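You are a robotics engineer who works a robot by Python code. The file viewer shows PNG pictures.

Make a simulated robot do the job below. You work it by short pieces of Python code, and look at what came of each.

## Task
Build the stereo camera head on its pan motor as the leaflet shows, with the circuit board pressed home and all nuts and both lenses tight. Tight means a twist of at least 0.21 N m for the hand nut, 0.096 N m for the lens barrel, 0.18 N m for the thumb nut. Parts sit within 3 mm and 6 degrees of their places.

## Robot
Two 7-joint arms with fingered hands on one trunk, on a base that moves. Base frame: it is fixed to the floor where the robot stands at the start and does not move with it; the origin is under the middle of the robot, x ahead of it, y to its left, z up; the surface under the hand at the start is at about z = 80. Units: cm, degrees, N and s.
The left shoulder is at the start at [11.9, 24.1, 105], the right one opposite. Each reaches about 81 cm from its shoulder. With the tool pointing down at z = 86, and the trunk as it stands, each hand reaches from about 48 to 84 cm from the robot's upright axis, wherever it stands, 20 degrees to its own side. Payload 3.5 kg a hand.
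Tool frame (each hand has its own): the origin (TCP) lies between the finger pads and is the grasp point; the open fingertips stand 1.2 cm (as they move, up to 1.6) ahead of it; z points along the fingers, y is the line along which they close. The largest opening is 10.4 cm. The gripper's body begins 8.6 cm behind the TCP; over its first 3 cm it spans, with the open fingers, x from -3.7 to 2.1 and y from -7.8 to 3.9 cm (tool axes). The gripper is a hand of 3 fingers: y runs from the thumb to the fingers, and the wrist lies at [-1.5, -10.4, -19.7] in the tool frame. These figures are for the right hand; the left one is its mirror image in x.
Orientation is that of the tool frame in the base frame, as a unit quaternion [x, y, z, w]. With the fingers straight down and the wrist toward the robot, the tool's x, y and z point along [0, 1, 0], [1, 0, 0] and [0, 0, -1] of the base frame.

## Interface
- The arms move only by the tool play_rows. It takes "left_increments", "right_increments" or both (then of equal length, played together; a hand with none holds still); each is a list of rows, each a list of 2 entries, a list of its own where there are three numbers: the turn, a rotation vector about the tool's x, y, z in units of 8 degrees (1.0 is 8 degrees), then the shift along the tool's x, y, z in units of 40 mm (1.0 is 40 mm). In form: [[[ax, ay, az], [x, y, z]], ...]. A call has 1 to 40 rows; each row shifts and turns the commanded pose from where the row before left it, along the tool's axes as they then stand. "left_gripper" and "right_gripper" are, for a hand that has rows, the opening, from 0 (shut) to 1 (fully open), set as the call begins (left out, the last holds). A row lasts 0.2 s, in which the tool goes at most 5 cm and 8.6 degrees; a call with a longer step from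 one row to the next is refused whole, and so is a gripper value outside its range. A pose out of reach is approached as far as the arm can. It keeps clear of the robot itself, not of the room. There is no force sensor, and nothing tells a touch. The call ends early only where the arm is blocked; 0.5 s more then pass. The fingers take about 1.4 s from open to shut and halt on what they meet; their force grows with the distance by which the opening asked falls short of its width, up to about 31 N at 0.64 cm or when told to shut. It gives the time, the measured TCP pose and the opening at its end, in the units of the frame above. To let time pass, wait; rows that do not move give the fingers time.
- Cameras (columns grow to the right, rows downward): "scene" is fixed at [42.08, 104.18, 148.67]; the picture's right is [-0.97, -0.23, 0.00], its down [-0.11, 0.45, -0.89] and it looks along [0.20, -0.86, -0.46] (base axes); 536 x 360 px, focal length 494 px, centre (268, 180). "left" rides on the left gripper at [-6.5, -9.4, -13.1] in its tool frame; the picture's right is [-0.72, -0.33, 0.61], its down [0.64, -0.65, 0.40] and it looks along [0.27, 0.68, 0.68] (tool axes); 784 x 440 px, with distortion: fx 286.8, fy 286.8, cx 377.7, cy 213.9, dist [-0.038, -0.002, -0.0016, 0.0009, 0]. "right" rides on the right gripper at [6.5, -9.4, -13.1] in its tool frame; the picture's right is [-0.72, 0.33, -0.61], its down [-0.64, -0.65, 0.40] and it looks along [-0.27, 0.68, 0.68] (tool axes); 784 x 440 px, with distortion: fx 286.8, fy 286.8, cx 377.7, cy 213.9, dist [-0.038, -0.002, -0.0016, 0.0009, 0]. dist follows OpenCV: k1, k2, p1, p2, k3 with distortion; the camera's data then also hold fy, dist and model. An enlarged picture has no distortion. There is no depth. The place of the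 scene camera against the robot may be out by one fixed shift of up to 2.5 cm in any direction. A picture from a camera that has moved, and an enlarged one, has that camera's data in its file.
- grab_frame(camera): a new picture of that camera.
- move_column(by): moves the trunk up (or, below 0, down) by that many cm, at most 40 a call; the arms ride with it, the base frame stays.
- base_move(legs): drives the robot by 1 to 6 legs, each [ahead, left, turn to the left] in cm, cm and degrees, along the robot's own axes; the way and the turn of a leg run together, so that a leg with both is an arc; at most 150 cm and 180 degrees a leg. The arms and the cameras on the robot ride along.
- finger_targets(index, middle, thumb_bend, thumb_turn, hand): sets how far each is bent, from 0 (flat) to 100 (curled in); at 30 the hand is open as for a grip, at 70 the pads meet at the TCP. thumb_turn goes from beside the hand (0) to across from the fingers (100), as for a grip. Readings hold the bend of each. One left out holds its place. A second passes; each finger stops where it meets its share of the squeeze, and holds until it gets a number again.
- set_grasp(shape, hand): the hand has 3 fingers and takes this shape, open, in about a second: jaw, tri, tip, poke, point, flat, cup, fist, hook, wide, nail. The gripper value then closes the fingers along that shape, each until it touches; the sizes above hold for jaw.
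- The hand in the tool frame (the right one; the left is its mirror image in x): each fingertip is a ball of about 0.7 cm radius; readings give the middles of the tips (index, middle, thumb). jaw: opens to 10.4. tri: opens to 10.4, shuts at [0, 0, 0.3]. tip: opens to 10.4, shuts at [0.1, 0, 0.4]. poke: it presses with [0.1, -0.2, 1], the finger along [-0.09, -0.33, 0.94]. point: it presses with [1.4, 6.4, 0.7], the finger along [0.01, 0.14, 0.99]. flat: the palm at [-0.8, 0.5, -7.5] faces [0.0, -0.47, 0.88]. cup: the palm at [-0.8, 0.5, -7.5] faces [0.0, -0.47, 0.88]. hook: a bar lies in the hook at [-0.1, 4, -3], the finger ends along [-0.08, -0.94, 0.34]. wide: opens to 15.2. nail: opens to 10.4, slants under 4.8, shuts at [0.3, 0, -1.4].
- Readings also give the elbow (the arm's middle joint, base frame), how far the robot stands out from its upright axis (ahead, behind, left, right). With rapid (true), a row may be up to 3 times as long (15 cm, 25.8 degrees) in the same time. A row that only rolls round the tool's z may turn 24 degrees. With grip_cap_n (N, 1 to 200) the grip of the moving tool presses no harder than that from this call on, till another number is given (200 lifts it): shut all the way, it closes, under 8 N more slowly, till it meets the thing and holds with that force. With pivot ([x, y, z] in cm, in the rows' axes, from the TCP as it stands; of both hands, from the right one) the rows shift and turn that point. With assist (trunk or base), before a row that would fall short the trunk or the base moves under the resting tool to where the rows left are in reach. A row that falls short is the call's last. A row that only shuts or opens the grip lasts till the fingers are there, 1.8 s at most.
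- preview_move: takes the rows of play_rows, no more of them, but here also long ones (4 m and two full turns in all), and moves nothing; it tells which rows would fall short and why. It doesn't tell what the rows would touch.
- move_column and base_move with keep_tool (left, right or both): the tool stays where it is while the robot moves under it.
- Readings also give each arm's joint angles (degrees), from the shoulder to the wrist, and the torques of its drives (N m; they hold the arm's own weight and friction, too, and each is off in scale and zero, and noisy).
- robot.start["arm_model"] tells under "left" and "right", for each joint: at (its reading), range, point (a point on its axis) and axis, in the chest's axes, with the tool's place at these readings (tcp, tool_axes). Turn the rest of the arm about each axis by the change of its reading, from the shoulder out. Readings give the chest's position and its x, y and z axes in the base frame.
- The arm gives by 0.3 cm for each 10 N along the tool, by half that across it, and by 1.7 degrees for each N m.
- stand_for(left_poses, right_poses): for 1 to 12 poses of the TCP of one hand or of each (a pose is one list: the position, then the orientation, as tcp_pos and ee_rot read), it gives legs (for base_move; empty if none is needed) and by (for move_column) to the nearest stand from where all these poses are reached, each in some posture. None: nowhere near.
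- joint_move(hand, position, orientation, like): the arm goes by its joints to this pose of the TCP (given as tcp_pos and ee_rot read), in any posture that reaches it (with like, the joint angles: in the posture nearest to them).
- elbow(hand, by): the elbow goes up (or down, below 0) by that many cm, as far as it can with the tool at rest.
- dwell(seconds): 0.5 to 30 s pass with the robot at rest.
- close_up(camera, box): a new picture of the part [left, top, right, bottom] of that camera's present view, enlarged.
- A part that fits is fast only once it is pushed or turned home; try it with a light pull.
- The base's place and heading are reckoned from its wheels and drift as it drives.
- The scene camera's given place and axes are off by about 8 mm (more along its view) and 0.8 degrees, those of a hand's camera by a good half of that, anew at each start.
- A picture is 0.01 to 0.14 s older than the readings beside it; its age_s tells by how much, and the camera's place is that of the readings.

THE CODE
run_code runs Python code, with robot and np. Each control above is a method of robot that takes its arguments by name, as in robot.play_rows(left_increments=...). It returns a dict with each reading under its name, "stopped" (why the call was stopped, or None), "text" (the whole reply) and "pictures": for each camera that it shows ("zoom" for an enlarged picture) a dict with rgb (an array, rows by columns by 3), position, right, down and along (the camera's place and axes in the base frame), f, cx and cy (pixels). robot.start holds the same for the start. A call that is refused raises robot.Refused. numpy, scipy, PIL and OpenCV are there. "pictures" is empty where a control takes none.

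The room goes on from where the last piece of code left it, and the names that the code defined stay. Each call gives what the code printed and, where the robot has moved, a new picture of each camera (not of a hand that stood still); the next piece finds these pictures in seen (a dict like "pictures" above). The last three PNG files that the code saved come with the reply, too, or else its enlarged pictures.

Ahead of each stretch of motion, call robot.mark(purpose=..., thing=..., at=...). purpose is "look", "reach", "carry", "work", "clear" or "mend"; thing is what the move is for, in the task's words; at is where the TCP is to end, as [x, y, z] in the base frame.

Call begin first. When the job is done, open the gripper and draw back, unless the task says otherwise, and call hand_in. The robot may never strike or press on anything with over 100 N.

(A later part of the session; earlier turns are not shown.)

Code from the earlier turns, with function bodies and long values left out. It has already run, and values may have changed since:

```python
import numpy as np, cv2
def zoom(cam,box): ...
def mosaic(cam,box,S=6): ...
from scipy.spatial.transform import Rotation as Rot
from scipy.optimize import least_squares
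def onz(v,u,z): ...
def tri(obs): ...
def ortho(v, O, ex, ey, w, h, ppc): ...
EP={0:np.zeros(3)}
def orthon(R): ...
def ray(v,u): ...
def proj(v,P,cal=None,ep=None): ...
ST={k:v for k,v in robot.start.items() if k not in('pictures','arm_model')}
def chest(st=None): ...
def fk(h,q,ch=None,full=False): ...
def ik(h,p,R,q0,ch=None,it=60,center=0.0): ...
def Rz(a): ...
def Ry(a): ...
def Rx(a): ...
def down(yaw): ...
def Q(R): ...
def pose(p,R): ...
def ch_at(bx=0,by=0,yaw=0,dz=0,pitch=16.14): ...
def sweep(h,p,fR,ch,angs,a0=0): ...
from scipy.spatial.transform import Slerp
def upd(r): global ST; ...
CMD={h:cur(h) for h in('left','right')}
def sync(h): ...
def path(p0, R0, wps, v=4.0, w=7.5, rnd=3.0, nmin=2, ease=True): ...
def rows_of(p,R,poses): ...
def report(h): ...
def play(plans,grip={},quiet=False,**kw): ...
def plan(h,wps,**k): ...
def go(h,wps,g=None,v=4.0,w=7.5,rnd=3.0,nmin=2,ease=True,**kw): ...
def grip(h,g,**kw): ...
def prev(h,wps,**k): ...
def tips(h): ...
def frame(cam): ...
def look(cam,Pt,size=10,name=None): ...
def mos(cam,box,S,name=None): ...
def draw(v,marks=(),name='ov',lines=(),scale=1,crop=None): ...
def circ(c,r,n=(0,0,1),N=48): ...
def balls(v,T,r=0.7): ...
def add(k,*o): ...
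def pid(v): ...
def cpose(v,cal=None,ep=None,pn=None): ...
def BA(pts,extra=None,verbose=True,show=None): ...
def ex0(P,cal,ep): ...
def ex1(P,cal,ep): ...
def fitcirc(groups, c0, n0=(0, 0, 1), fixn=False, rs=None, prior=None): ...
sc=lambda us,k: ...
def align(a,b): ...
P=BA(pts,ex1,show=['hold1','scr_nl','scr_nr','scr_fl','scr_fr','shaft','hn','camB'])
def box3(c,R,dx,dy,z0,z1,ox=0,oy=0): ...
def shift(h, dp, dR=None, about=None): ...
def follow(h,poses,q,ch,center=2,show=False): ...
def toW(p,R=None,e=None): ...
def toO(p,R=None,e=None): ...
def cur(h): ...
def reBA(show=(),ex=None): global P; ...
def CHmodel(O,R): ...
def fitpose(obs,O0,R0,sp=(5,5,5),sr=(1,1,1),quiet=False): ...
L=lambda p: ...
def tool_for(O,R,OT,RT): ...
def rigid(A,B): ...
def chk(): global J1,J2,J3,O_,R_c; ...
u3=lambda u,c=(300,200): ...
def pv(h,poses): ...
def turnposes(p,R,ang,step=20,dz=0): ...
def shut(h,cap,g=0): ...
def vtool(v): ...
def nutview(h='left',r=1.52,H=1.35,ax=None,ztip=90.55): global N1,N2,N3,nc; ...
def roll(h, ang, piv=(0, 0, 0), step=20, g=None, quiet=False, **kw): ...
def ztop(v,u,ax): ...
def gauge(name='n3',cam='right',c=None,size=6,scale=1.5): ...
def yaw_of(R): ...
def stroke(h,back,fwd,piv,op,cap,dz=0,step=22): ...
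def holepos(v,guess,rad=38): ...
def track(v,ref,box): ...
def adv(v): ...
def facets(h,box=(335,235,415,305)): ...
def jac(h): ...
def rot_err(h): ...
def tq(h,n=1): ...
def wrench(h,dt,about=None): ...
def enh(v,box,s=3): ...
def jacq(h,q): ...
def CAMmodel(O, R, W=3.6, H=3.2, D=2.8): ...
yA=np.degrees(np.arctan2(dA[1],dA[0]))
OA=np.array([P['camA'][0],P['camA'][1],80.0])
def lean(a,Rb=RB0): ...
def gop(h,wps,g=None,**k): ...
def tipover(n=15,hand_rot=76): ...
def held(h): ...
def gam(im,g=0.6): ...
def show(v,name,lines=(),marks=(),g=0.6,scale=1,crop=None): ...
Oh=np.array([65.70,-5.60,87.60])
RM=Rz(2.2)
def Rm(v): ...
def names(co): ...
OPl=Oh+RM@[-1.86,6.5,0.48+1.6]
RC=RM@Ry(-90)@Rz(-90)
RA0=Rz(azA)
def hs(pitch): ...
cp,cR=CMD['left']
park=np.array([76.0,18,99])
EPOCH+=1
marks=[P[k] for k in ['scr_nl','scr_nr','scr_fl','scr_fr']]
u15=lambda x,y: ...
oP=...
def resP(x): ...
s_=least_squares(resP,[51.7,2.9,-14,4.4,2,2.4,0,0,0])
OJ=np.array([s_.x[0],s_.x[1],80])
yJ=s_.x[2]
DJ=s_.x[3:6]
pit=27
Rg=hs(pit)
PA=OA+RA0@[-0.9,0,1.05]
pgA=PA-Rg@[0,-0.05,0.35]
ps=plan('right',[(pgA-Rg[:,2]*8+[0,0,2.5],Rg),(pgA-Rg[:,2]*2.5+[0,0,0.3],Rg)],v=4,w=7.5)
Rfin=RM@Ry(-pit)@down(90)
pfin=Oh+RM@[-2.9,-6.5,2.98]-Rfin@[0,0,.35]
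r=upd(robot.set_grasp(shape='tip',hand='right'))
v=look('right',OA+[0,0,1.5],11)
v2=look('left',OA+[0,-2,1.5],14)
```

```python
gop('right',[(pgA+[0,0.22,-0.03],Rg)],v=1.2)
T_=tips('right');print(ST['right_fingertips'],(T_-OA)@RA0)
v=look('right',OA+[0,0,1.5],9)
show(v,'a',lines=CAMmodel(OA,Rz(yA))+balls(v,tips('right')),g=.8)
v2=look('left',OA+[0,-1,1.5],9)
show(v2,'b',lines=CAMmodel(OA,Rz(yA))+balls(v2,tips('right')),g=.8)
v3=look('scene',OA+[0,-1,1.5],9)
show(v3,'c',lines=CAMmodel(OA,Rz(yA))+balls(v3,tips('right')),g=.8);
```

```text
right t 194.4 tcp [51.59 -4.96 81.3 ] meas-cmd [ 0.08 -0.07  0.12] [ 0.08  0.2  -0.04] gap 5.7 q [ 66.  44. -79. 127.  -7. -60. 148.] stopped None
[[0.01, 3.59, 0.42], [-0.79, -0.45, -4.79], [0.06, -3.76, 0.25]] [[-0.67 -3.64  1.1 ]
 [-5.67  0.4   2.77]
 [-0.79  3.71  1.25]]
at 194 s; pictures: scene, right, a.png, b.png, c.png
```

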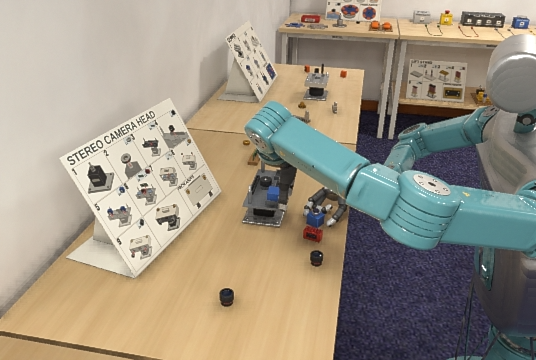

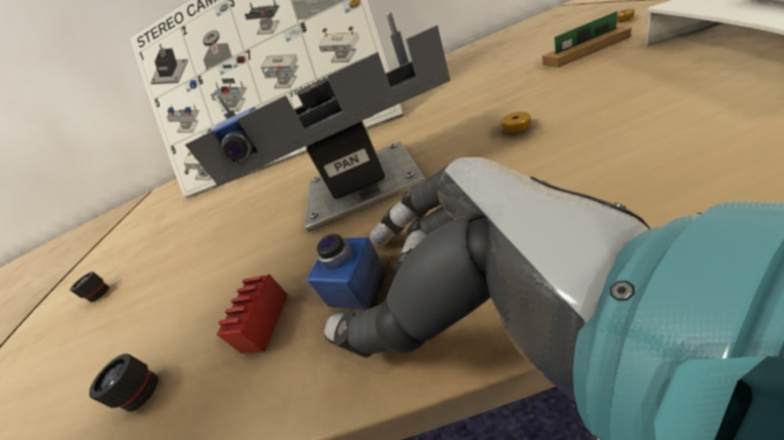

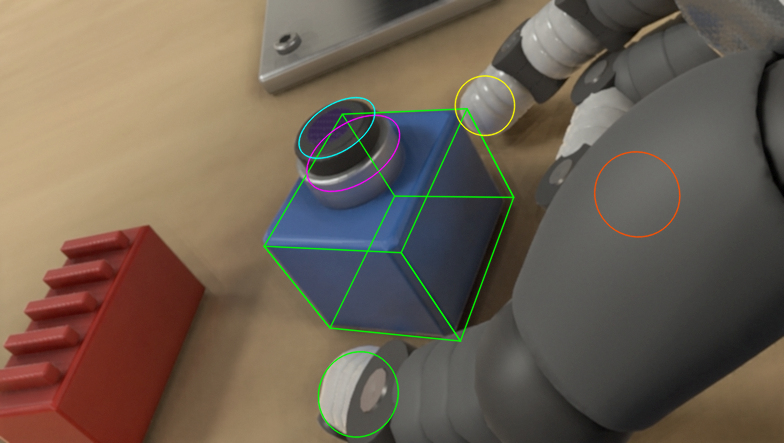

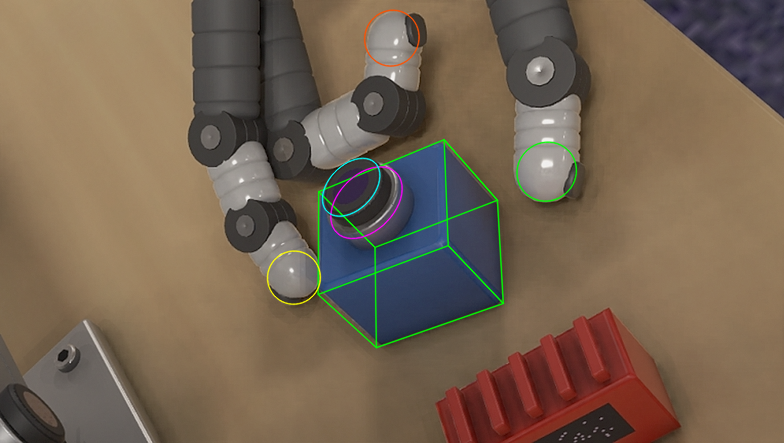

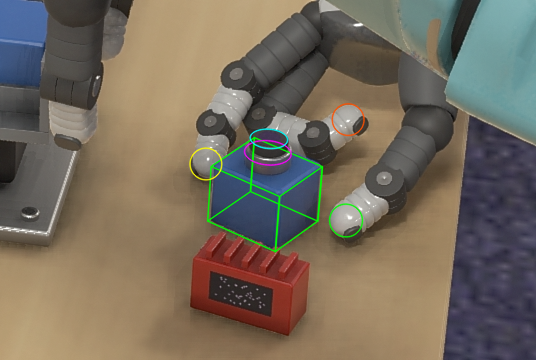

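```python
cp,cR=CMD['right']
play({'right':[(cp+RA0@[-0.08,0,-0.15],cR)]},quiet=True)
g=shut('right',12);T_=tips('right');print(g,(T_-OA)@RA0)
v=look('right',OA+[0,0,1.5],9)
show(v,'a',lines=CAMmodel(OA,Rz(yA))+balls(v,tips('right')),g=.8)
v2=look('left',OA+[0,-1,1.5],9)
show(v2,'b',lines=CAMmodel(OA,Rz(yA))+balls(v2,tips('right')),g=.8)
p,R=cur('right')
RAm=Rz(yA)
if (RAm[:,1]@RA0[:,0])>0: RAm=Rz(yA+180)   # H axis toward the hand: this face ends on top
OT=R.T@(OA-p);RT=R.T@RAm
OPr=Oh+RM@[-1.86,-6.5,2.08]
pt,Rt=tool_for(OPr,RC,OT,RT);print(OT,pt,Rt)
```

```text
right t 196.9 tcp [51.6  -5.02 81.  ] meas-cmd [ 0.12 -0.06 -0.03] [ 0.08  0.2  -0.04] gap 3.13 q [ 66.  45. -79. 126.  -8. -59. 148.] stopped None
[[0.13, 2.11, 0.39], [-0.92, -0.41, -5.19], [-0.01, -2.45, 0.28]]
3.13 [[-0.69 -2.2   0.93]
 [-6.14  0.32  2.54]
 [-0.85  2.36  0.87]]
[-0.39 -0.08  1.43] [ 63.09 -12.12  90.77] [[-0.89 -0.03  0.45]
 [-0.03  1.    0.02]
 [-0.45  0.   -0.89]]
at 197 s; pictures: scene, right, a.png, b.png
```

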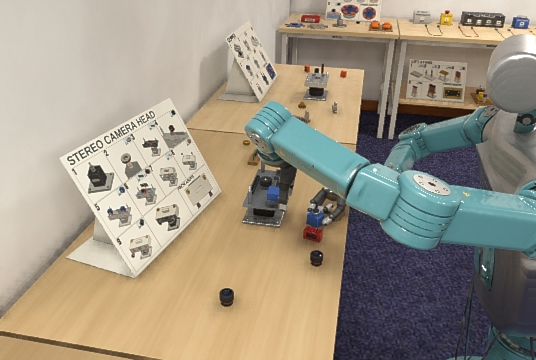

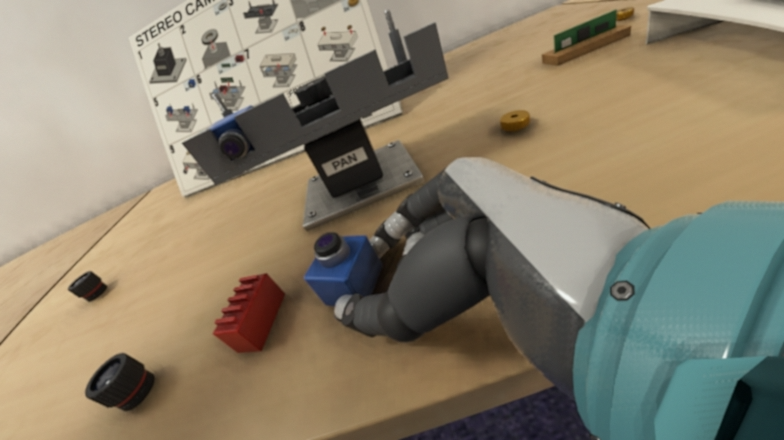

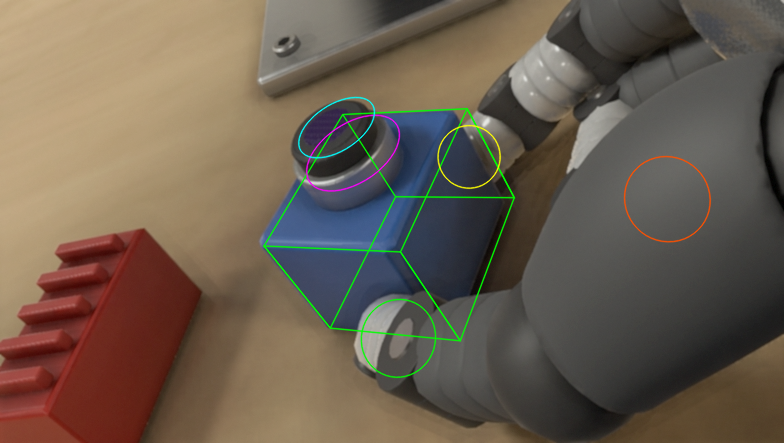

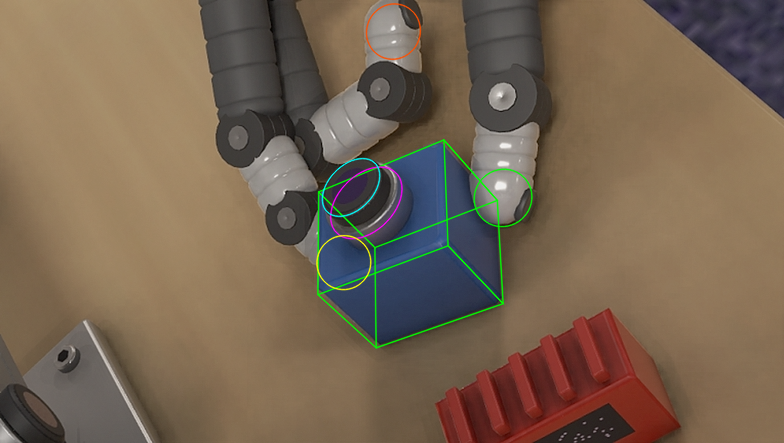

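```python
cp,cR=CMD['right']
sl_=Slerp([0,1],Rot.from_matrix([cR,Rt]))
hov=pt+[0.1,0,4.3]
wps=[(cp+[0,0,2.5],cR),([53.5,-8,93.5],sl_(0.55).as_matrix()),(hov+[-2.5,0,1.0],sl_(0.92).as_matrix()),(hov,Rt)]
ps=plan('right',wps,v=4,w=7.8)
for p_,R_ in ps[::3]: print(p_,p_+R_@[6.5,-9.4,-13.1],p_+R_@[-1.5,-10.4,-19.7])
robot.mark(purpose='carry',thing='camera module',at=pt.tolist())
gop('right',wps,v=4,w=7.8)
O,R=held('right');print('in chassis',RM.T@(O-Oh),ST['right_finger_gap'])
v=mos('right',[250,190,430,390],5)
show(v,'a');show(v,'b',lines=CAMmodel(O,R)+CHmodel(Oh,RM))
v2=look('left',O+[-1.5,0,-2],11)
show(v2,'c',lines=CAMmodel(O,R)+CHmodel(Oh,RM),scale=1.5);
```

```text
[51.47 -4.96 82.61] [39.1  -8.34 94.35] [ 33.81 -16.3   90.21]
[52.01 -5.76 86.15] [38.86 -9.54 96.88] [ 36.09 -19.21  94.17]
[52.63 -6.69 89.21] [ 38.93 -11.41  98.83] [ 39.12 -21.82  98.56]
[53.25 -7.63 92.27] [ 39.47 -13.62 101.02] [ 42.18 -23.33 103.65]
[55.47 -9.13 94.2 ] [ 42.08 -16.54 102.46] [ 46.46 -24.21 107.98]
[ 58.74 -11.    95.38] [ 46.17 -19.74 103.6 ] [ 51.09 -24.38 111.53]
[ 62.49 -12.12  95.36] [ 50.92 -21.82 103.98] [ 55.25 -23.16 113.36]
right t 201.7 tcp [ 63.35 -12.19  95.15] meas-cmd [ 0.16 -0.07  0.08] [0.16 0.31 0.02] gap 3.17 q [ 143.   25. -138.   76.  -14.   38.   89.] stopped None
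in chassis [-1.61 -6.57  6.45] 3.17
at 202 s; pictures: scene, right, a.png, b.png, c.png
```

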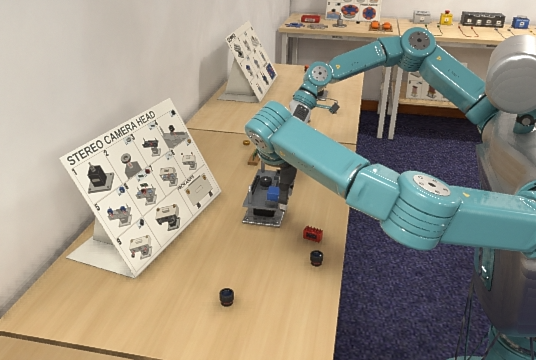

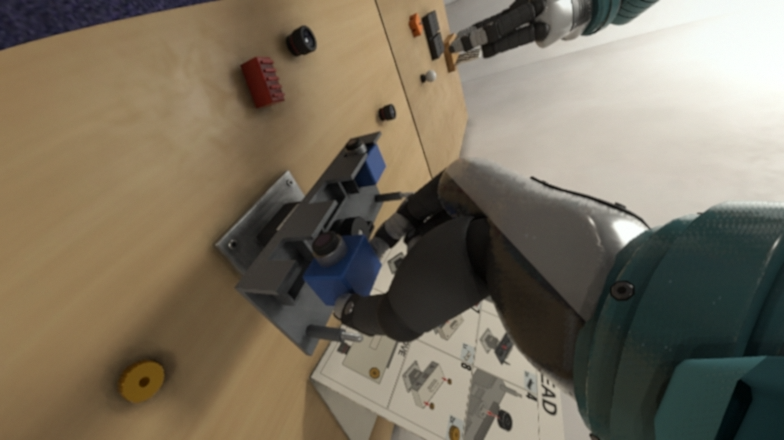

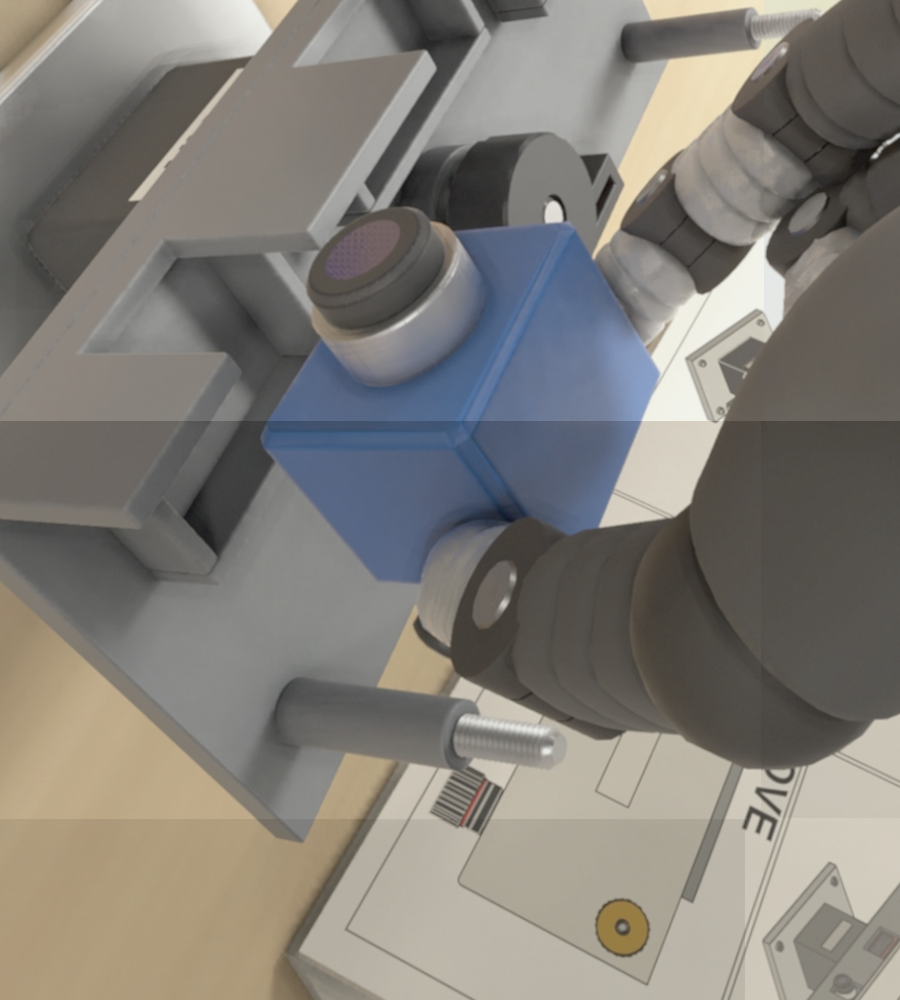

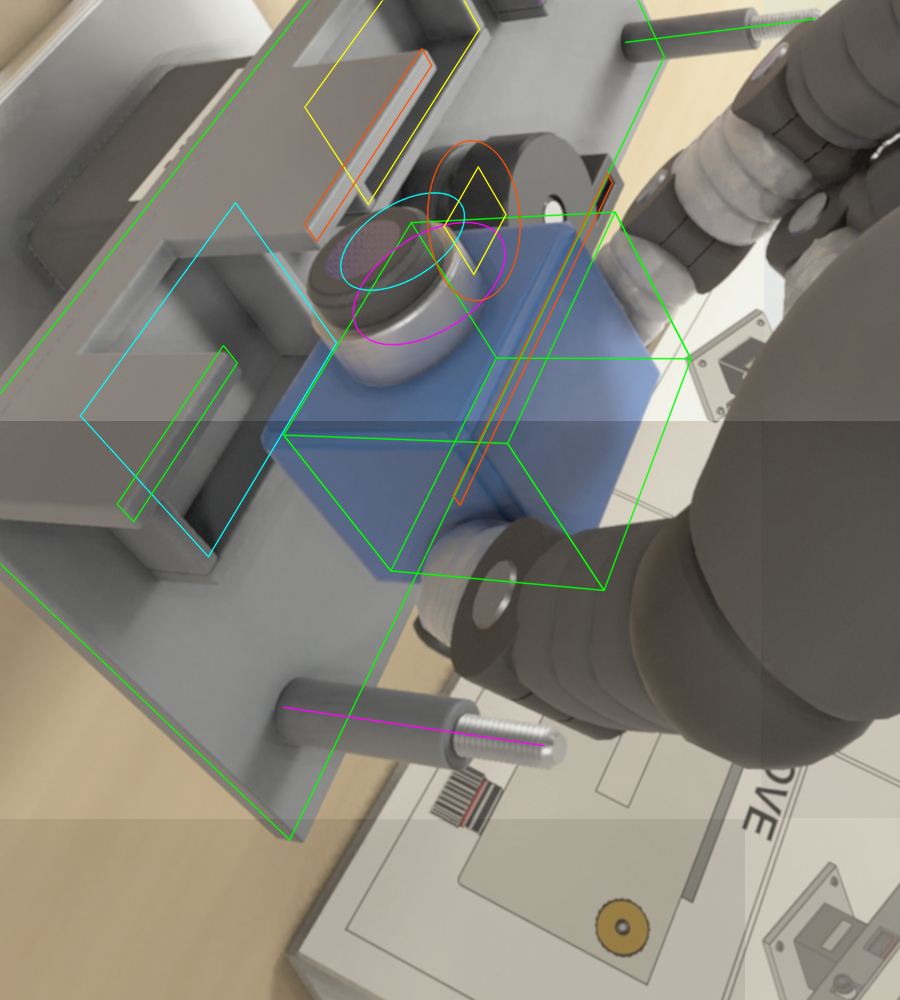

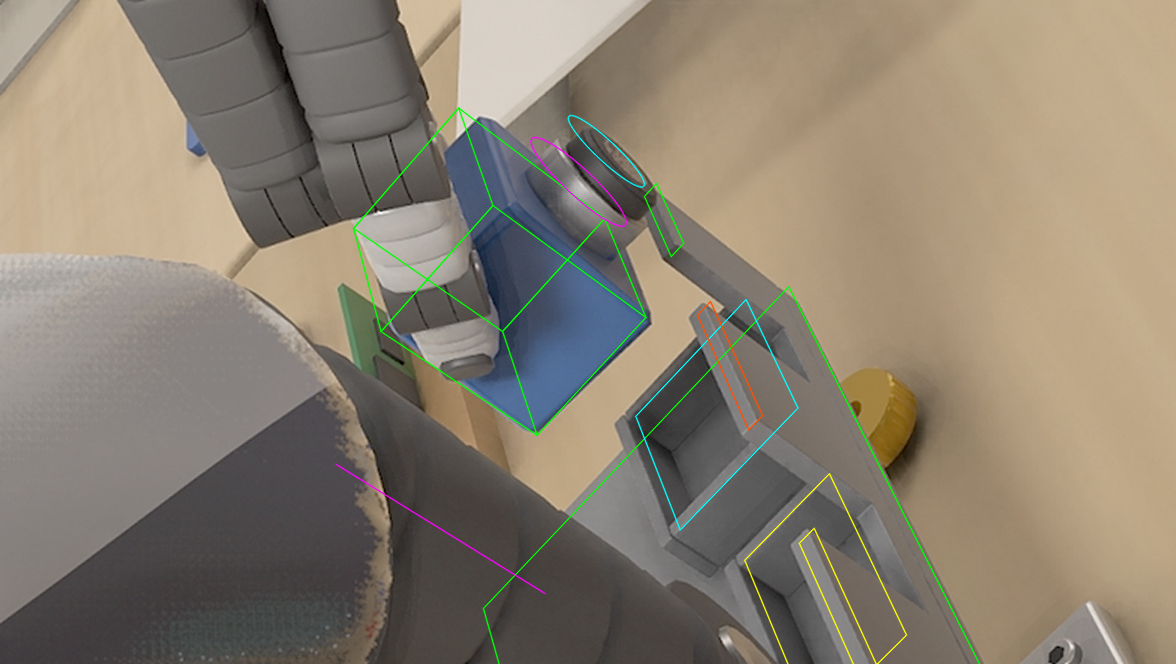

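```python
def relfit(ref,obj,O0,R0,Or=None,Rr=None,sp=(.5,.5,.5),sr=(.1,.1,.1),sv=0.15,quiet=False):
    # pose of a part in the chassis frame, each picture with its own small shift; ref, obj: (picture,pixel,model point)
    Or=Oh if Or is None else Or;Rr=RM if Rr is None else Rr
    vs_=[];
    for o_ in ref+obj:
        if not any(o_[0] is w for w in vs_): vs_.append(o_[0])
    idx=lambda w:[i for i,z in enumerate(vs_) if z is w][0]
    rays=[(ray(w,u),idx(w),np.array(m,float),k) for k,S_ in enumerate((ref,obj)) for w,u,m in S_]
    def un(x): return O0+x[:3],cv2.Rodrigues(x[3:6])[0]@R0
    def res(x):
        O_1,R_1=un(x);out=[]
        for (o,d),i,m,k in rays:
            X=(O_1+R_1@m if k else Or+Rr@m)+x[6+3*i:9+3*i]
            e=X-o;out+=list((e-d*(d@e))/0.04)
        return np.r_[out,x[:3]/sp,x[3:6]/sr,x[6:]/sv]
    s=least_squares(res,np.zeros(6+3*len(vs_)));O_1,R_1=un(s.x)
    if not quiet:
        C=np.linalg.inv(s.jac.T@s.jac)
        print('res',np.linalg.norm(s.fun[:3*len(rays)].reshape(-1,3),axis=1)*.04,'shifts',s.x[6:].reshape(-1,3),'sd',np.sqrt(np.diag(C))[:3],np.degrees(np.sqrt(np.diag(C))[3:6]))
    return O_1,R_1,s.x[6:].reshape(-1,3)
ref=[(v,(557,748),(2.35,-8.55,5.39)),(v,(303,841),(3.89,-9.9,.48)),(v,(223,352),(-5.12,-7.62,3.85)),(v,(240,370),(-4.8,-7.62,3.85)),(v,(125,510),(-5.12,-9.92,3.85)),(v,(138,528),(-4.8,-9.92,3.85)),(v,(306,232),(-5.12,-5.47,3.85)),(v,(319,250),(-4.8,-5.47,3.85)),(v,(427,50),(-5.12,-1.64,3.85)),(v,(216,555),(-1.72,-8.45,1.75)),
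 (v2,u15(669,262),(-4.8,-7.62,3.85)),(v2,u15(690,317),(-4.8,-5.47,3.85)),(v2,u15(703,304),(-5.12,-5.47,3.85)),(v2,u15(744,437),(-4.8,-1.64,3.85)),(v2,u15(676,532),(-1.72,-4.53,1.75)),(v2,u15(792,547),(-4.8,1.64,3.85)),(v2,u15(806,533),(-5.12,1.64,3.85))]
def cm(H): return [(v,(464,438),(1.8,H,2.8)),(v,(572,222),(-1.8,H,2.8)),(v,(662,376),(-1.8,H,0)),(v,(260,436),(1.8,-H,2.8)),(v,(378,581),(1.8,-H,0)),(v,(363,250),(0,0,4.2)),
 (v2,u15(484,115),(1.8,H,2.8)),(v2,u15(513,208),(-1.8,H,2.8)),(v2,u15(652,322),(-1.8,-H,2.8)),(v2,u15(536,434),(-1.8,-H,0)),(v2,u15(621,163),(0,0,4.2))]
for H_ in (1.6,1.5):
    O2,R2,sh=relfit(ref,cm(H_),O,R)
    print(H_,'in chassis',RM.T@(O2-Oh),'centre',RM.T@(O2+R2[:,2]*1.4-Oh),'rot',np.degrees(Rot.from_matrix(RM.T@R2@(Ry(-90)@Rz(-90)).T).as_rotvec()))
```

```text
res [0.14 0.14 0.07 0.03 0.02 0.05 0.05 0.05 0.05 0.06 0.08 0.03 0.02 0.05 0.04 0.01 0.02 0.08 0.13 0.15 0.13 0.11 0.03 0.09 0.03 0.1  0.06 0.09] shifts [[ 0.15  0.06 -0.02]
 [ 0.14 -0.07 -0.02]] sd [0.02 0.03 0.03] [0.53 0.38 0.43]
1.6 in chassis [-1.76 -6.83  6.23] centre [-3.16 -6.8   6.15] rot [ 0.97 -3.24 -1.38]
res [0.12 0.13 0.07 0.02 0.01 0.04 0.06 0.06 0.04 0.07 0.08 0.03 0.02 0.04 0.04 0.01 0.02 0.1  0.09 0.09 0.08 0.06 0.07 0.03 0.07 0.03 0.   0.08] shifts [[0.1  0.02 0.03]
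 [0.11 0.02 0.03]] sd [0.02 0.03 0.03] [0.54 0.39 0.43]
1.5 in chassis [-1.76 -6.83  6.2 ] centre [-3.16 -6.79  6.15] rot [ 0.94 -2.26 -1.46]
at 202 s; pictures: none, as the robot has not moved
```

```python
O2,R2,sh=relfit(ref,cm(1.52),O,R,quiet=True)
pt_,Rt_=vtool(v);OT=Rt_.T@(O2+sh[0]-pt_);RT=Rt_.T@R2
dR=RC@R2.T;ctr=O2+R2[:,2]*1.4
dp=Oh+RM@[-3.18,-6.52,4.45]-ctr;print(dp)
p_,R_=shift('right',dp,dR,about=ctr)
gop('right',[(p_+[0,0,1.3],R_),(p_,R_)],v=0.8,rnd=0.2)
O,R=held('right');print('in chassis',RM.T@(O+R[:,2]*1.4-Oh),ST['right_finger_gap'])
v=mos('right',[250,190,430,390],5)
show(v,'a');show(v,'b',lines=CAMmodel(O,R,H=3.05)+CHmodel(Oh,RM))
v2=look('left',O+[-1.5,0,-1],9)
show(v2,'c',lines=CAMmodel(O,R,H=3.05)+CHmodel(Oh,RM),scale=1.5);
```

```text
[-0.03  0.27 -1.7 ]
right t 203.1 tcp [ 63.39 -11.93  93.45] meas-cmd [ 0.18 -0.12  0.1 ] [ 0.07  0.32 -0.39] gap 3.17 q [ 137.   26. -131.   73.  -23.   42.   93.] stopped None
in chassis [-3.02 -6.36  4.55] 3.17
at 203 s; pictures: scene, right, a.png, b.png, c.png
```

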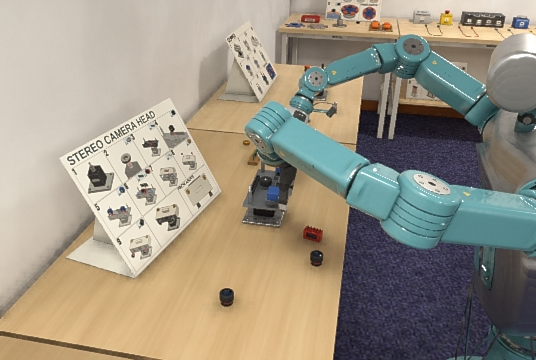

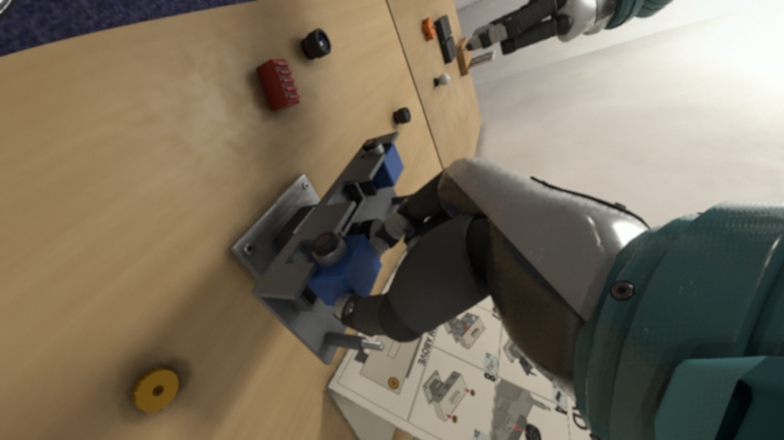

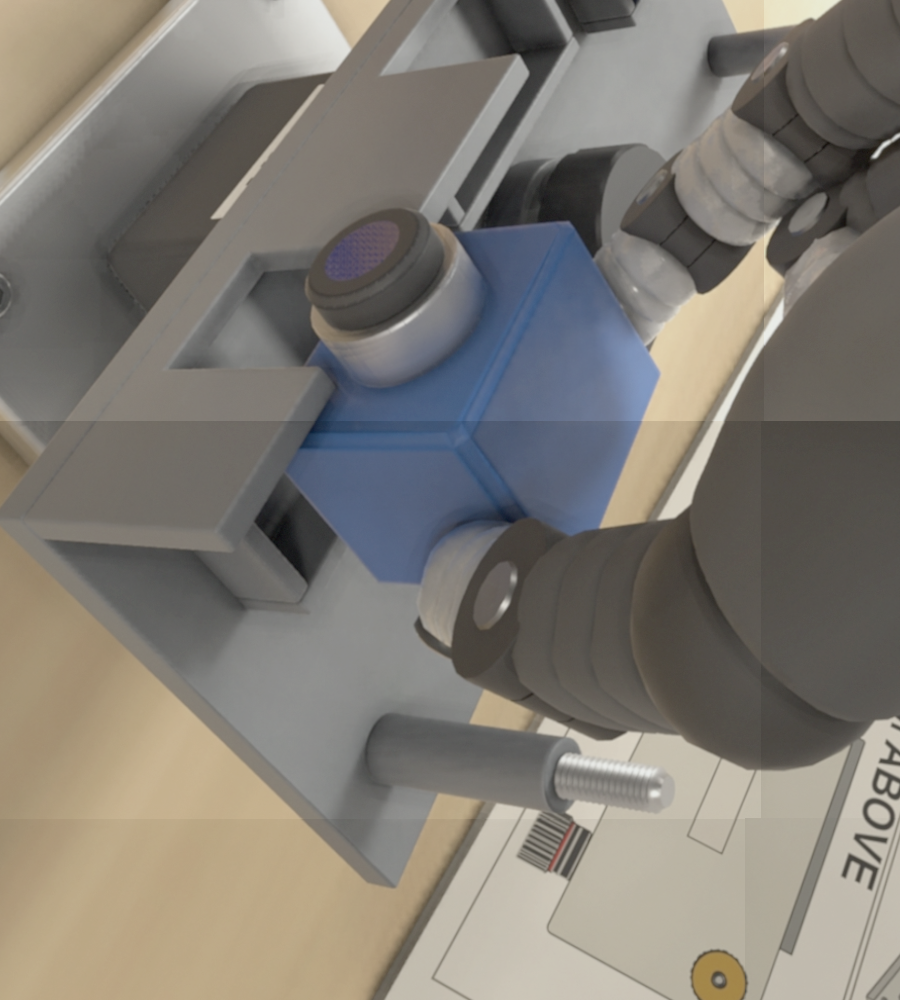

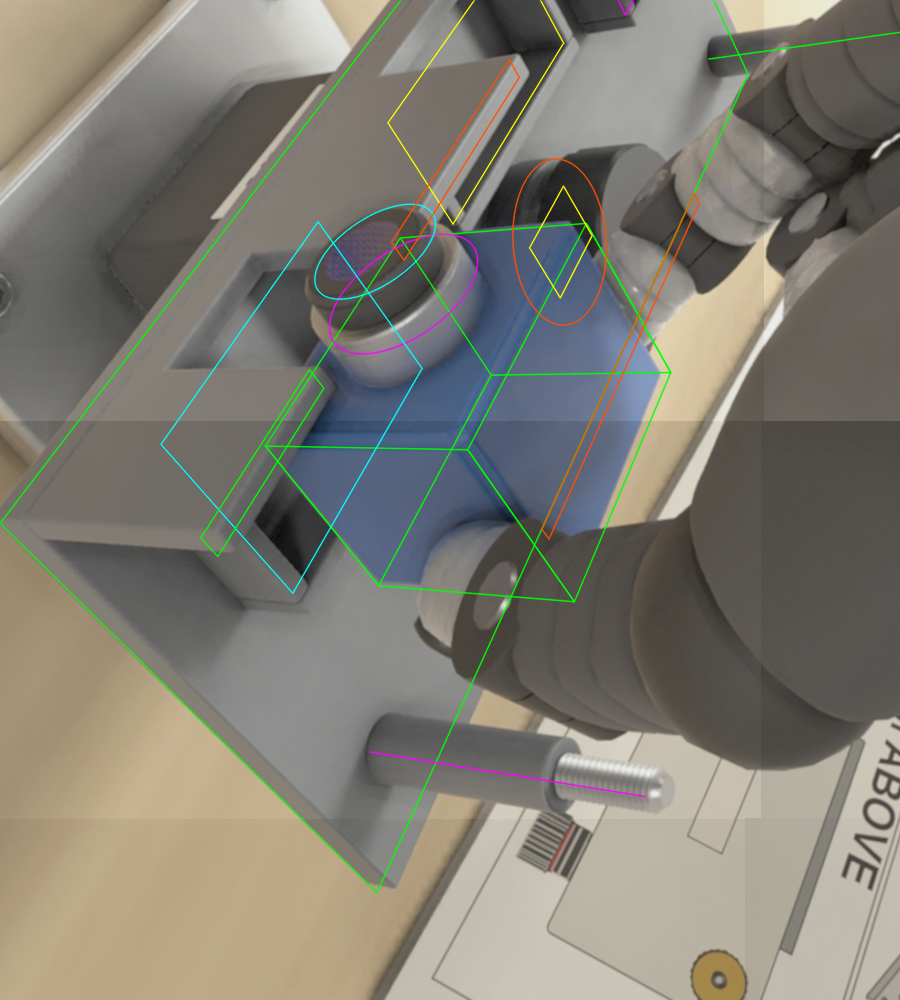

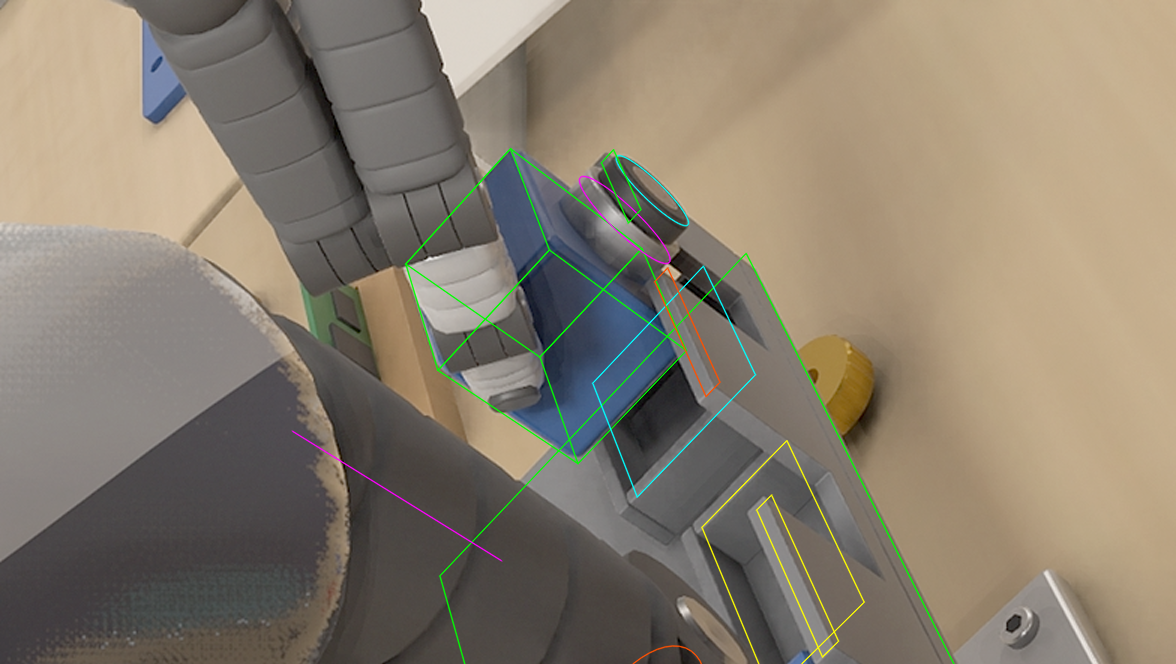

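```python
ref=[(v,(665,790),(2.35,-8.55,5.39)),(v,(397,888),(3.89,-9.9,.48)),(v,(321,367),(-5.12,-7.62,3.85)),(v,(336,385),(-4.8,-7.62,3.85)),(v,(217,532),(-5.12,-9.92,3.85)),(v,(232,551),(-4.8,-9.92,3.85)),(v,(520,55),(-5.12,-1.64,3.85)),(v,(529,73),(-4.8,-1.64,3.85)),(v,(308,587),(-1.72,-8.45,1.75)),
 (v2,u15(646,285),(-4.8,-5.47,3.85)),(v2,u15(701,404),(-4.8,-1.64,3.85)),(v2,u15(632,500),(-1.72,-4.53,1.75)),(v2,u15(749,514),(-4.8,1.64,3.85)),(v2,u15(763,499),(-5.12,1.64,3.85))]
H=1.52
obj=[(v,(464,438),(1.8,H,2.8)),(v,(572,221),(-1.8,H,2.8)),(v,(662,376),(-1.8,H,0)),(v,(378,581),(1.8,-H,0)),(v,(363,250),(0,0,4.2)),
 (v2,u15(517,147),(1.8,H,2.8)),(v2,u15(555,238),(-1.8,H,2.8)),(v2,u15(577,464),(-1.8,-H,0)),(v2,u15(656,191),(0,0,4.2))]
O2,R2,sh=relfit(ref,obj,O,R,sr=(.02,.02,.02))
ctr=O2+R2[:,2]*1.4
print('centre',RM.T@(ctr-Oh),'rot',np.degrees(Rot.from_matrix(RM.T@R2@(Ry(-90)@Rz(-90)).T).as_rotvec()))
```

```text
res [0.09 0.13 0.03 0.02 0.02 0.04 0.03 0.04 0.02 0.03 0.05 0.03 0.   0.   0.12 0.07 0.11 0.07 0.03 0.02 0.13 0.07 0.04] shifts [[0.06 0.13 0.13]
 [0.1  0.08 0.08]] sd [0.02 0.03 0.03] [0.51 0.39 0.41]
centre [-3.17 -6.54  4.41] rot [ 0.05 -1.   -0.37]
at 203 s; pictures: none, as the robot has not moved
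```

```python
dp=Oh+RM@[-3.28,-6.52,2.0]-ctr
p_,R_=shift('right',dp,RM@Ry(0.7)@RM.T,about=ctr)
t0=tq('right')
gop('right',[(p_+[0,0,1.9],R_),(p_+[0,0,-0.2],R_)],v=0.5,rnd=0.1)
O,R=held('right');print('in chassis',RM.T@(O+R[:,2]*1.4-Oh),ST['right_finger_gap'],ST['right_fingertips'])
wrench('right',tq('right')-t0)
OPr=Oh+RM@[-1.86,-6.5,2.0]
v=mos('right',[250,190,430,390],5)
show(v,'b',lines=CAMmodel(OPr,RC,H=3.05)+CHmodel(Oh,RM))
v2=look('left',O+[-1.5,0,-1],9)
show(v2,'c',lines=CAMmodel(OPr,RC,H=3.05)+CHmodel(Oh,RM),scale=1.5);
```

```text
right t 204.7 tcp [ 63.18 -11.92  91.01] meas-cmd [ 0.07 -0.13  0.28] [ 0.25 -0.13 -0.59] gap 3.23 q [ 134.   27. -130.   74.  -26.   40.   94.] stopped None
in chassis [-3.23 -6.34  2.11] 3.23 [[0.0, 2.12, 0.3], [-0.92, -0.3, -5.87], [0.01, -2.47, 0.27]]
F [ 0.21  2.7  -6.41] M [-0.01 -0.05  0.04] twist about tool z -0.04 +- 0.09 res [-0.12  0.29  0.27  0.18 -0.08 -0.04  0.  ]
at 205 s; pictures: scene, right, b.png, c.png
```

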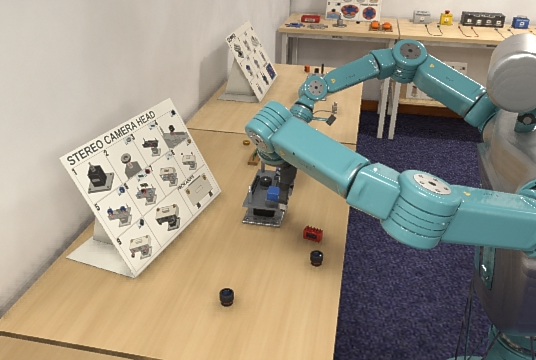

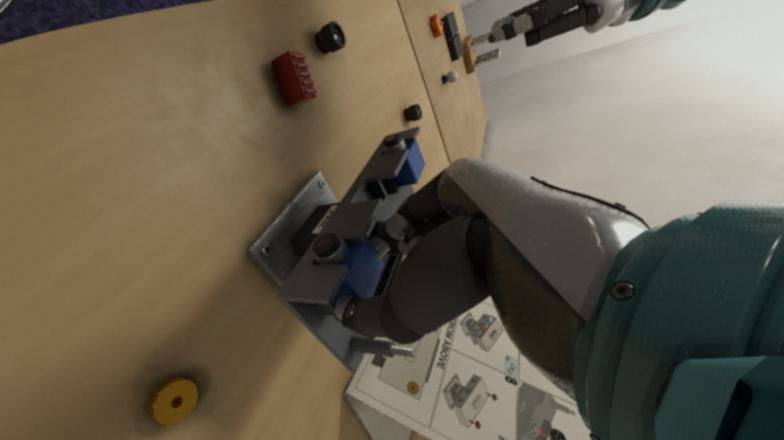

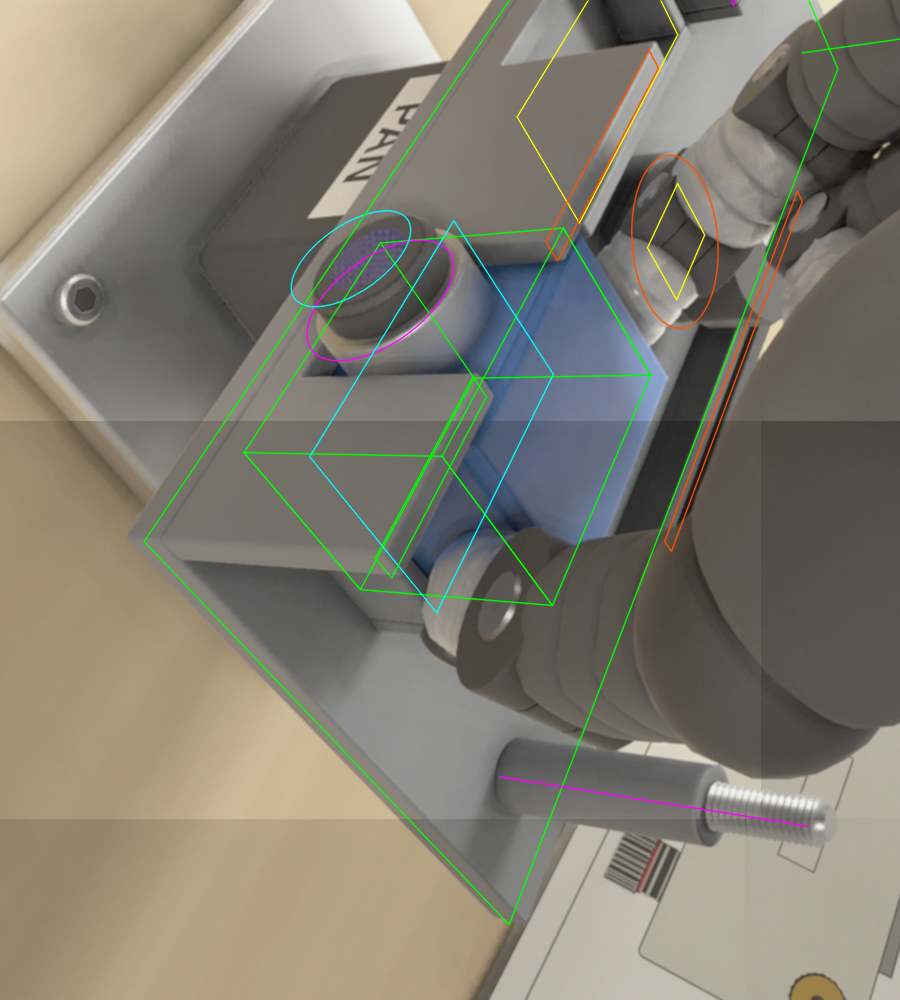

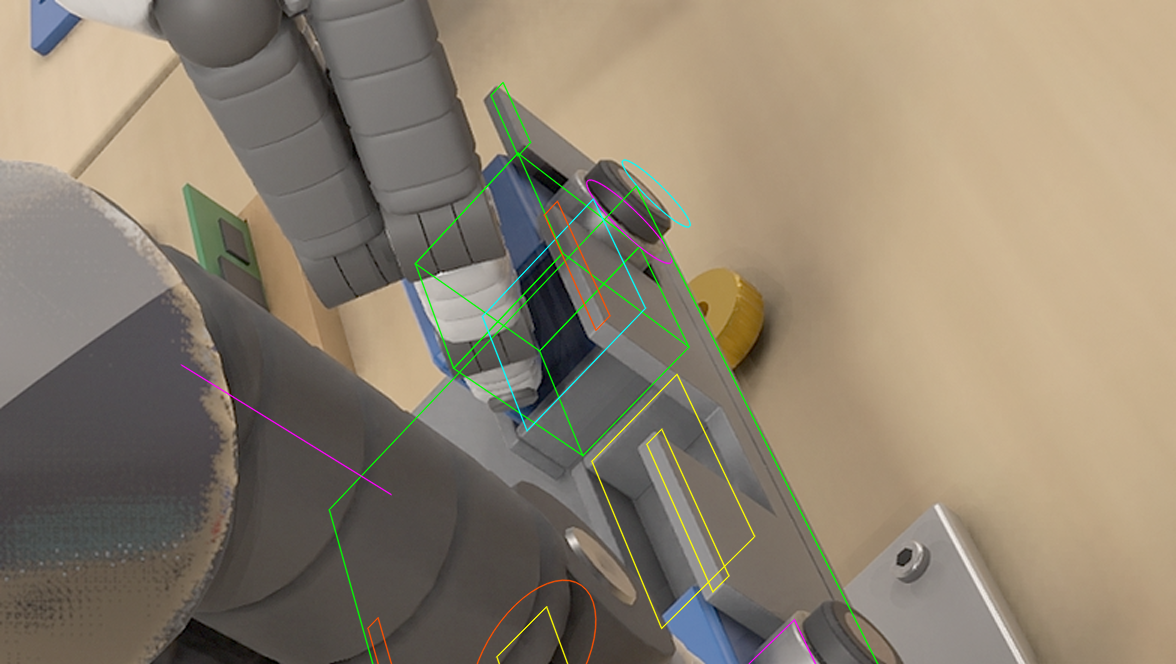

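```python
cp,cR=CMD['right']
RJ=Rz(yJ);PJ=OJ+RJ@[0,-0.15,2.02];RgJ=down(yJ);pgJ=PJ-RgJ@[0.05,-0.12,0.35]
up=cp-cR[:,2]*3+[0,0,2.5]
wps=[(up,cR),([55,-3,94],Slerp([0,1],Rot.from_matrix([cR,RgJ]))(0.55).as_matrix()),(pgJ+[0,0,6],RgJ),(pgJ+[0,0,2.2],RgJ)]
pv('right',plan('right',wps,v=4,w=7.8))
pv('right',wps+[(pgJ,RgJ),(pgJ+[0,0,5],RgJ),([58,-4,95],down(60)),([62,-5.7,95],down(92.2)),([62,-5.7,90.4],down(92.2))])
robot.mark(purpose='clear',thing='camera module',at=up.tolist())
play({'right':[(cp+[0,0,0.2],cR)]},quiet=True)
grip('right',4.3,quiet=True)
gop('right',wps[:1],v=3)
robot.mark(purpose='reach',thing='projector',at=pgJ.tolist())
gop('right',wps[1:],g=6.3,v=4,w=7.8)
def PJmodel(O,R,D=DJ): return [box3(O,R,D[0],D[1],0,D[2])]
v=look('right',OJ+[0,0,1.5],11)
show(v,'a',lines=PJmodel(OJ,RJ)+balls(v,tips('right')),g=.8)
v2=look('left',Oh+[-3,-3,2],14)
show(v2,'c',lines=CAMmodel(OPr,RC,H=3.05)+CHmodel(Oh,RM),scale=1.5)
v3=look('scene',OJ+[0,0,1.5],11)
show(v3,'b',lines=PJmodel(OJ,RJ)+balls(v3,tips('right')),g=.8);
```

```text
right hand would fall short: row 10, 11, 12, 13, 14, 15, 16, 17 (row 10: joint 5, 7 at its end (1 is at the shoulder); short by 1.2 cm and 6.0 degrees; another posture of the arm reaches the last pose; with assist the robot looks for a place from which the rows are in reach)
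Traceback (most recent call last):
  File "code116", line 6, in <module>
    pv('right',wps+[(pgJ,RgJ),(pgJ+[0,0,5],RgJ),([58,-4,95],down(60)),([62,-5.7,95],down(92.2)),([62,-5.7,90.4],down(92.2))])
    ~~^^^^^^^^^^^^^^^^^^^^^^^^^^^^^^^^^^^^^^^^^^^^^^^^^^^^^^^^^^^^^^^^^^^^^^^^^^^^^^^^^^^^^^^^^^^^^^^^^^^^^^^^^^^^^^^^^^^^^^^
  File "code60", line 6, in pv
    r=robot.preview_move(**{h+'_increments':rows_of(*CMD[h],poses)});print(r['text'].split('\n')[0])
                                            ~~~~~~~^^^^^^^^^^^^^^^
  File "code12", line 36, in rows_of
    rows.append([(np.degrees(Rot.from_matrix(R.T@R2_).as_rotvec())/8).tolist(),(R.T@(p2-p)/4).tolist()]);p,R=p2,R2_
                                                                                     ~~^~
TypeError: unsupported operand type(s) for -: 'list' and 'list'
at 205 s; pictures: scene
```

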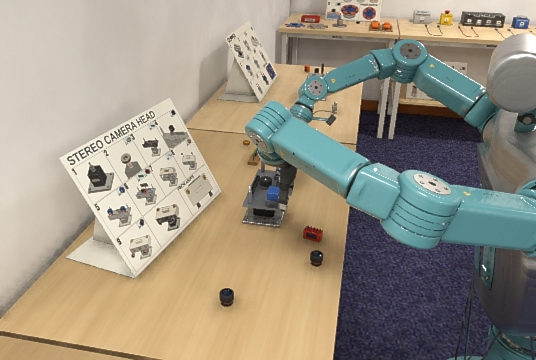

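```python
A=lambda x:np.array(x,float)
def pvt(h,wps,**k):
    ps=plan(h,wps,**k)
    return len(ps),robot.preview_move(**{h+'_increments':rows_of(*CMD[h],ps)[:40]})['text'].split('\n')[0][:150]
for fr in (0.8,0.7,0.6,0.5,0.4):
    Rv=sl_(fr).as_matrix()
    print(fr,pvt('right',[(up,cR),(A([56,-7,95]),Rv),(pgJ+[0,0,7],RgJ),(pgJ+[0,0,2.2],RgJ)],v=4,w=7.8))
for yw,ln in ((50,25),(40,30),(30,35),(20,30)):
    Rv=Rz(yw)@Ry(-ln)@down(0)
    print(yw,ln,pvt('right',[(up,cR),(A([56,-5,95]),Rv),(pgJ+[0,0,7],RgJ),(pgJ+[0,0,2.2],RgJ)],v=4,w=7.8))
```

```text
0.8 (19, 'right hand would fall short: row 11, 12, 13, 14, 15, 16, 17 (row 11: joint 5, 7 at its end (1 is at the shoulder); short by 1.1 cm and 7.0 degrees; an')
0.7 (20, 'every row is in reach')
0.6 (20, 'every row is in reach')
0.5 (21, 'every row is in reach')
0.4 (22, 'every row is in reach')
50 25 (20, 'every row is in reach')
40 30 (20, 'every row is in reach')
30 35 (21, 'every row is in reach')
20 30 (20, 'right hand would fall short: row 11, 12, 13, 14, 15, 16, 17, 18 (row 11: joint 5, 7 at its end (1 is at the shoulder); short by 0.6 cm and 4.0 degrees')
at 205 s; pictures: scene
```

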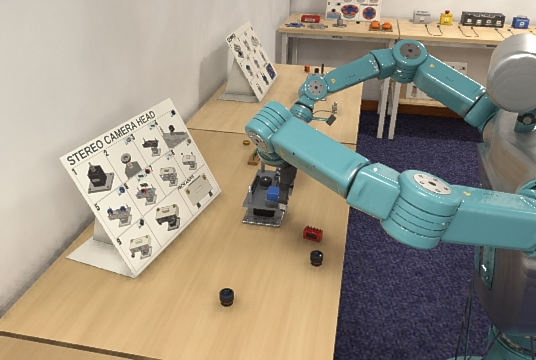

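```python
Rv=sl_(0.62).as_matrix()
wps=[(up,cR),(A([56,-7,95]),Rv),(pgJ+[0,0,7],RgJ),(pgJ+[0,0,2.2],RgJ)]
pv('right',wps+[(pgJ,RgJ),(pgJ+[0,0,5],RgJ),(A([58,-4,95]),down(60)),(A([62,-5.7,95]),down(92.2)),(A([62,-5.7,90.4]),down(92.2))])
robot.mark(purpose='clear',thing='camera module',at=up.tolist())
play({'right':[(cp+[0,0,0.2],cR)]},quiet=True)
grip('right',4.3,quiet=True)
gop('right',wps[:1],v=3)
robot.mark(purpose='reach',thing='projector',at=pgJ.tolist())
gop('right',wps[1:],g=6.3,v=4,w=7.8)
def PJmodel(O,R,D=DJ): return [box3(O,R,D[0],D[1],0,D[2])]
v=look('right',OJ+[0,0,1.5],11)
show(v,'a',lines=PJmodel(OJ,RJ)+balls(v,tips('right')),g=.8)
v2=look('left',Oh+[-3,-3,2],14)
show(v2,'c',lines=CAMmodel(OPr,RC,H=3.05)+CHmodel(Oh,RM),scale=1.5)
v3=look('scene',OJ+[0,0,1.5],11)
show(v3,'b',lines=PJmodel(OJ,RJ)+balls(v3,tips('right')),g=.8);
```

```text
every row is in reach
right t 207.4 tcp [ 62.05 -11.96  96.12] meas-cmd [ 0.15 -0.15  0.14] [-0.   -0.02 -0.53] gap 4.39 q [ 141.   27. -130.   76.  -26.   44.   98.] stopped None
right t 211.6 tcp [51.85  2.65 84.52] meas-cmd [ 0.07 -0.17 -0.05] [ 0.14 -0.18 -0.13] gap 6.0 q [ 143.   -8. -131.   95.   88.  -57.  114.] stopped None
at 212 s; pictures: scene, right, a.png, c.png, b.png
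```

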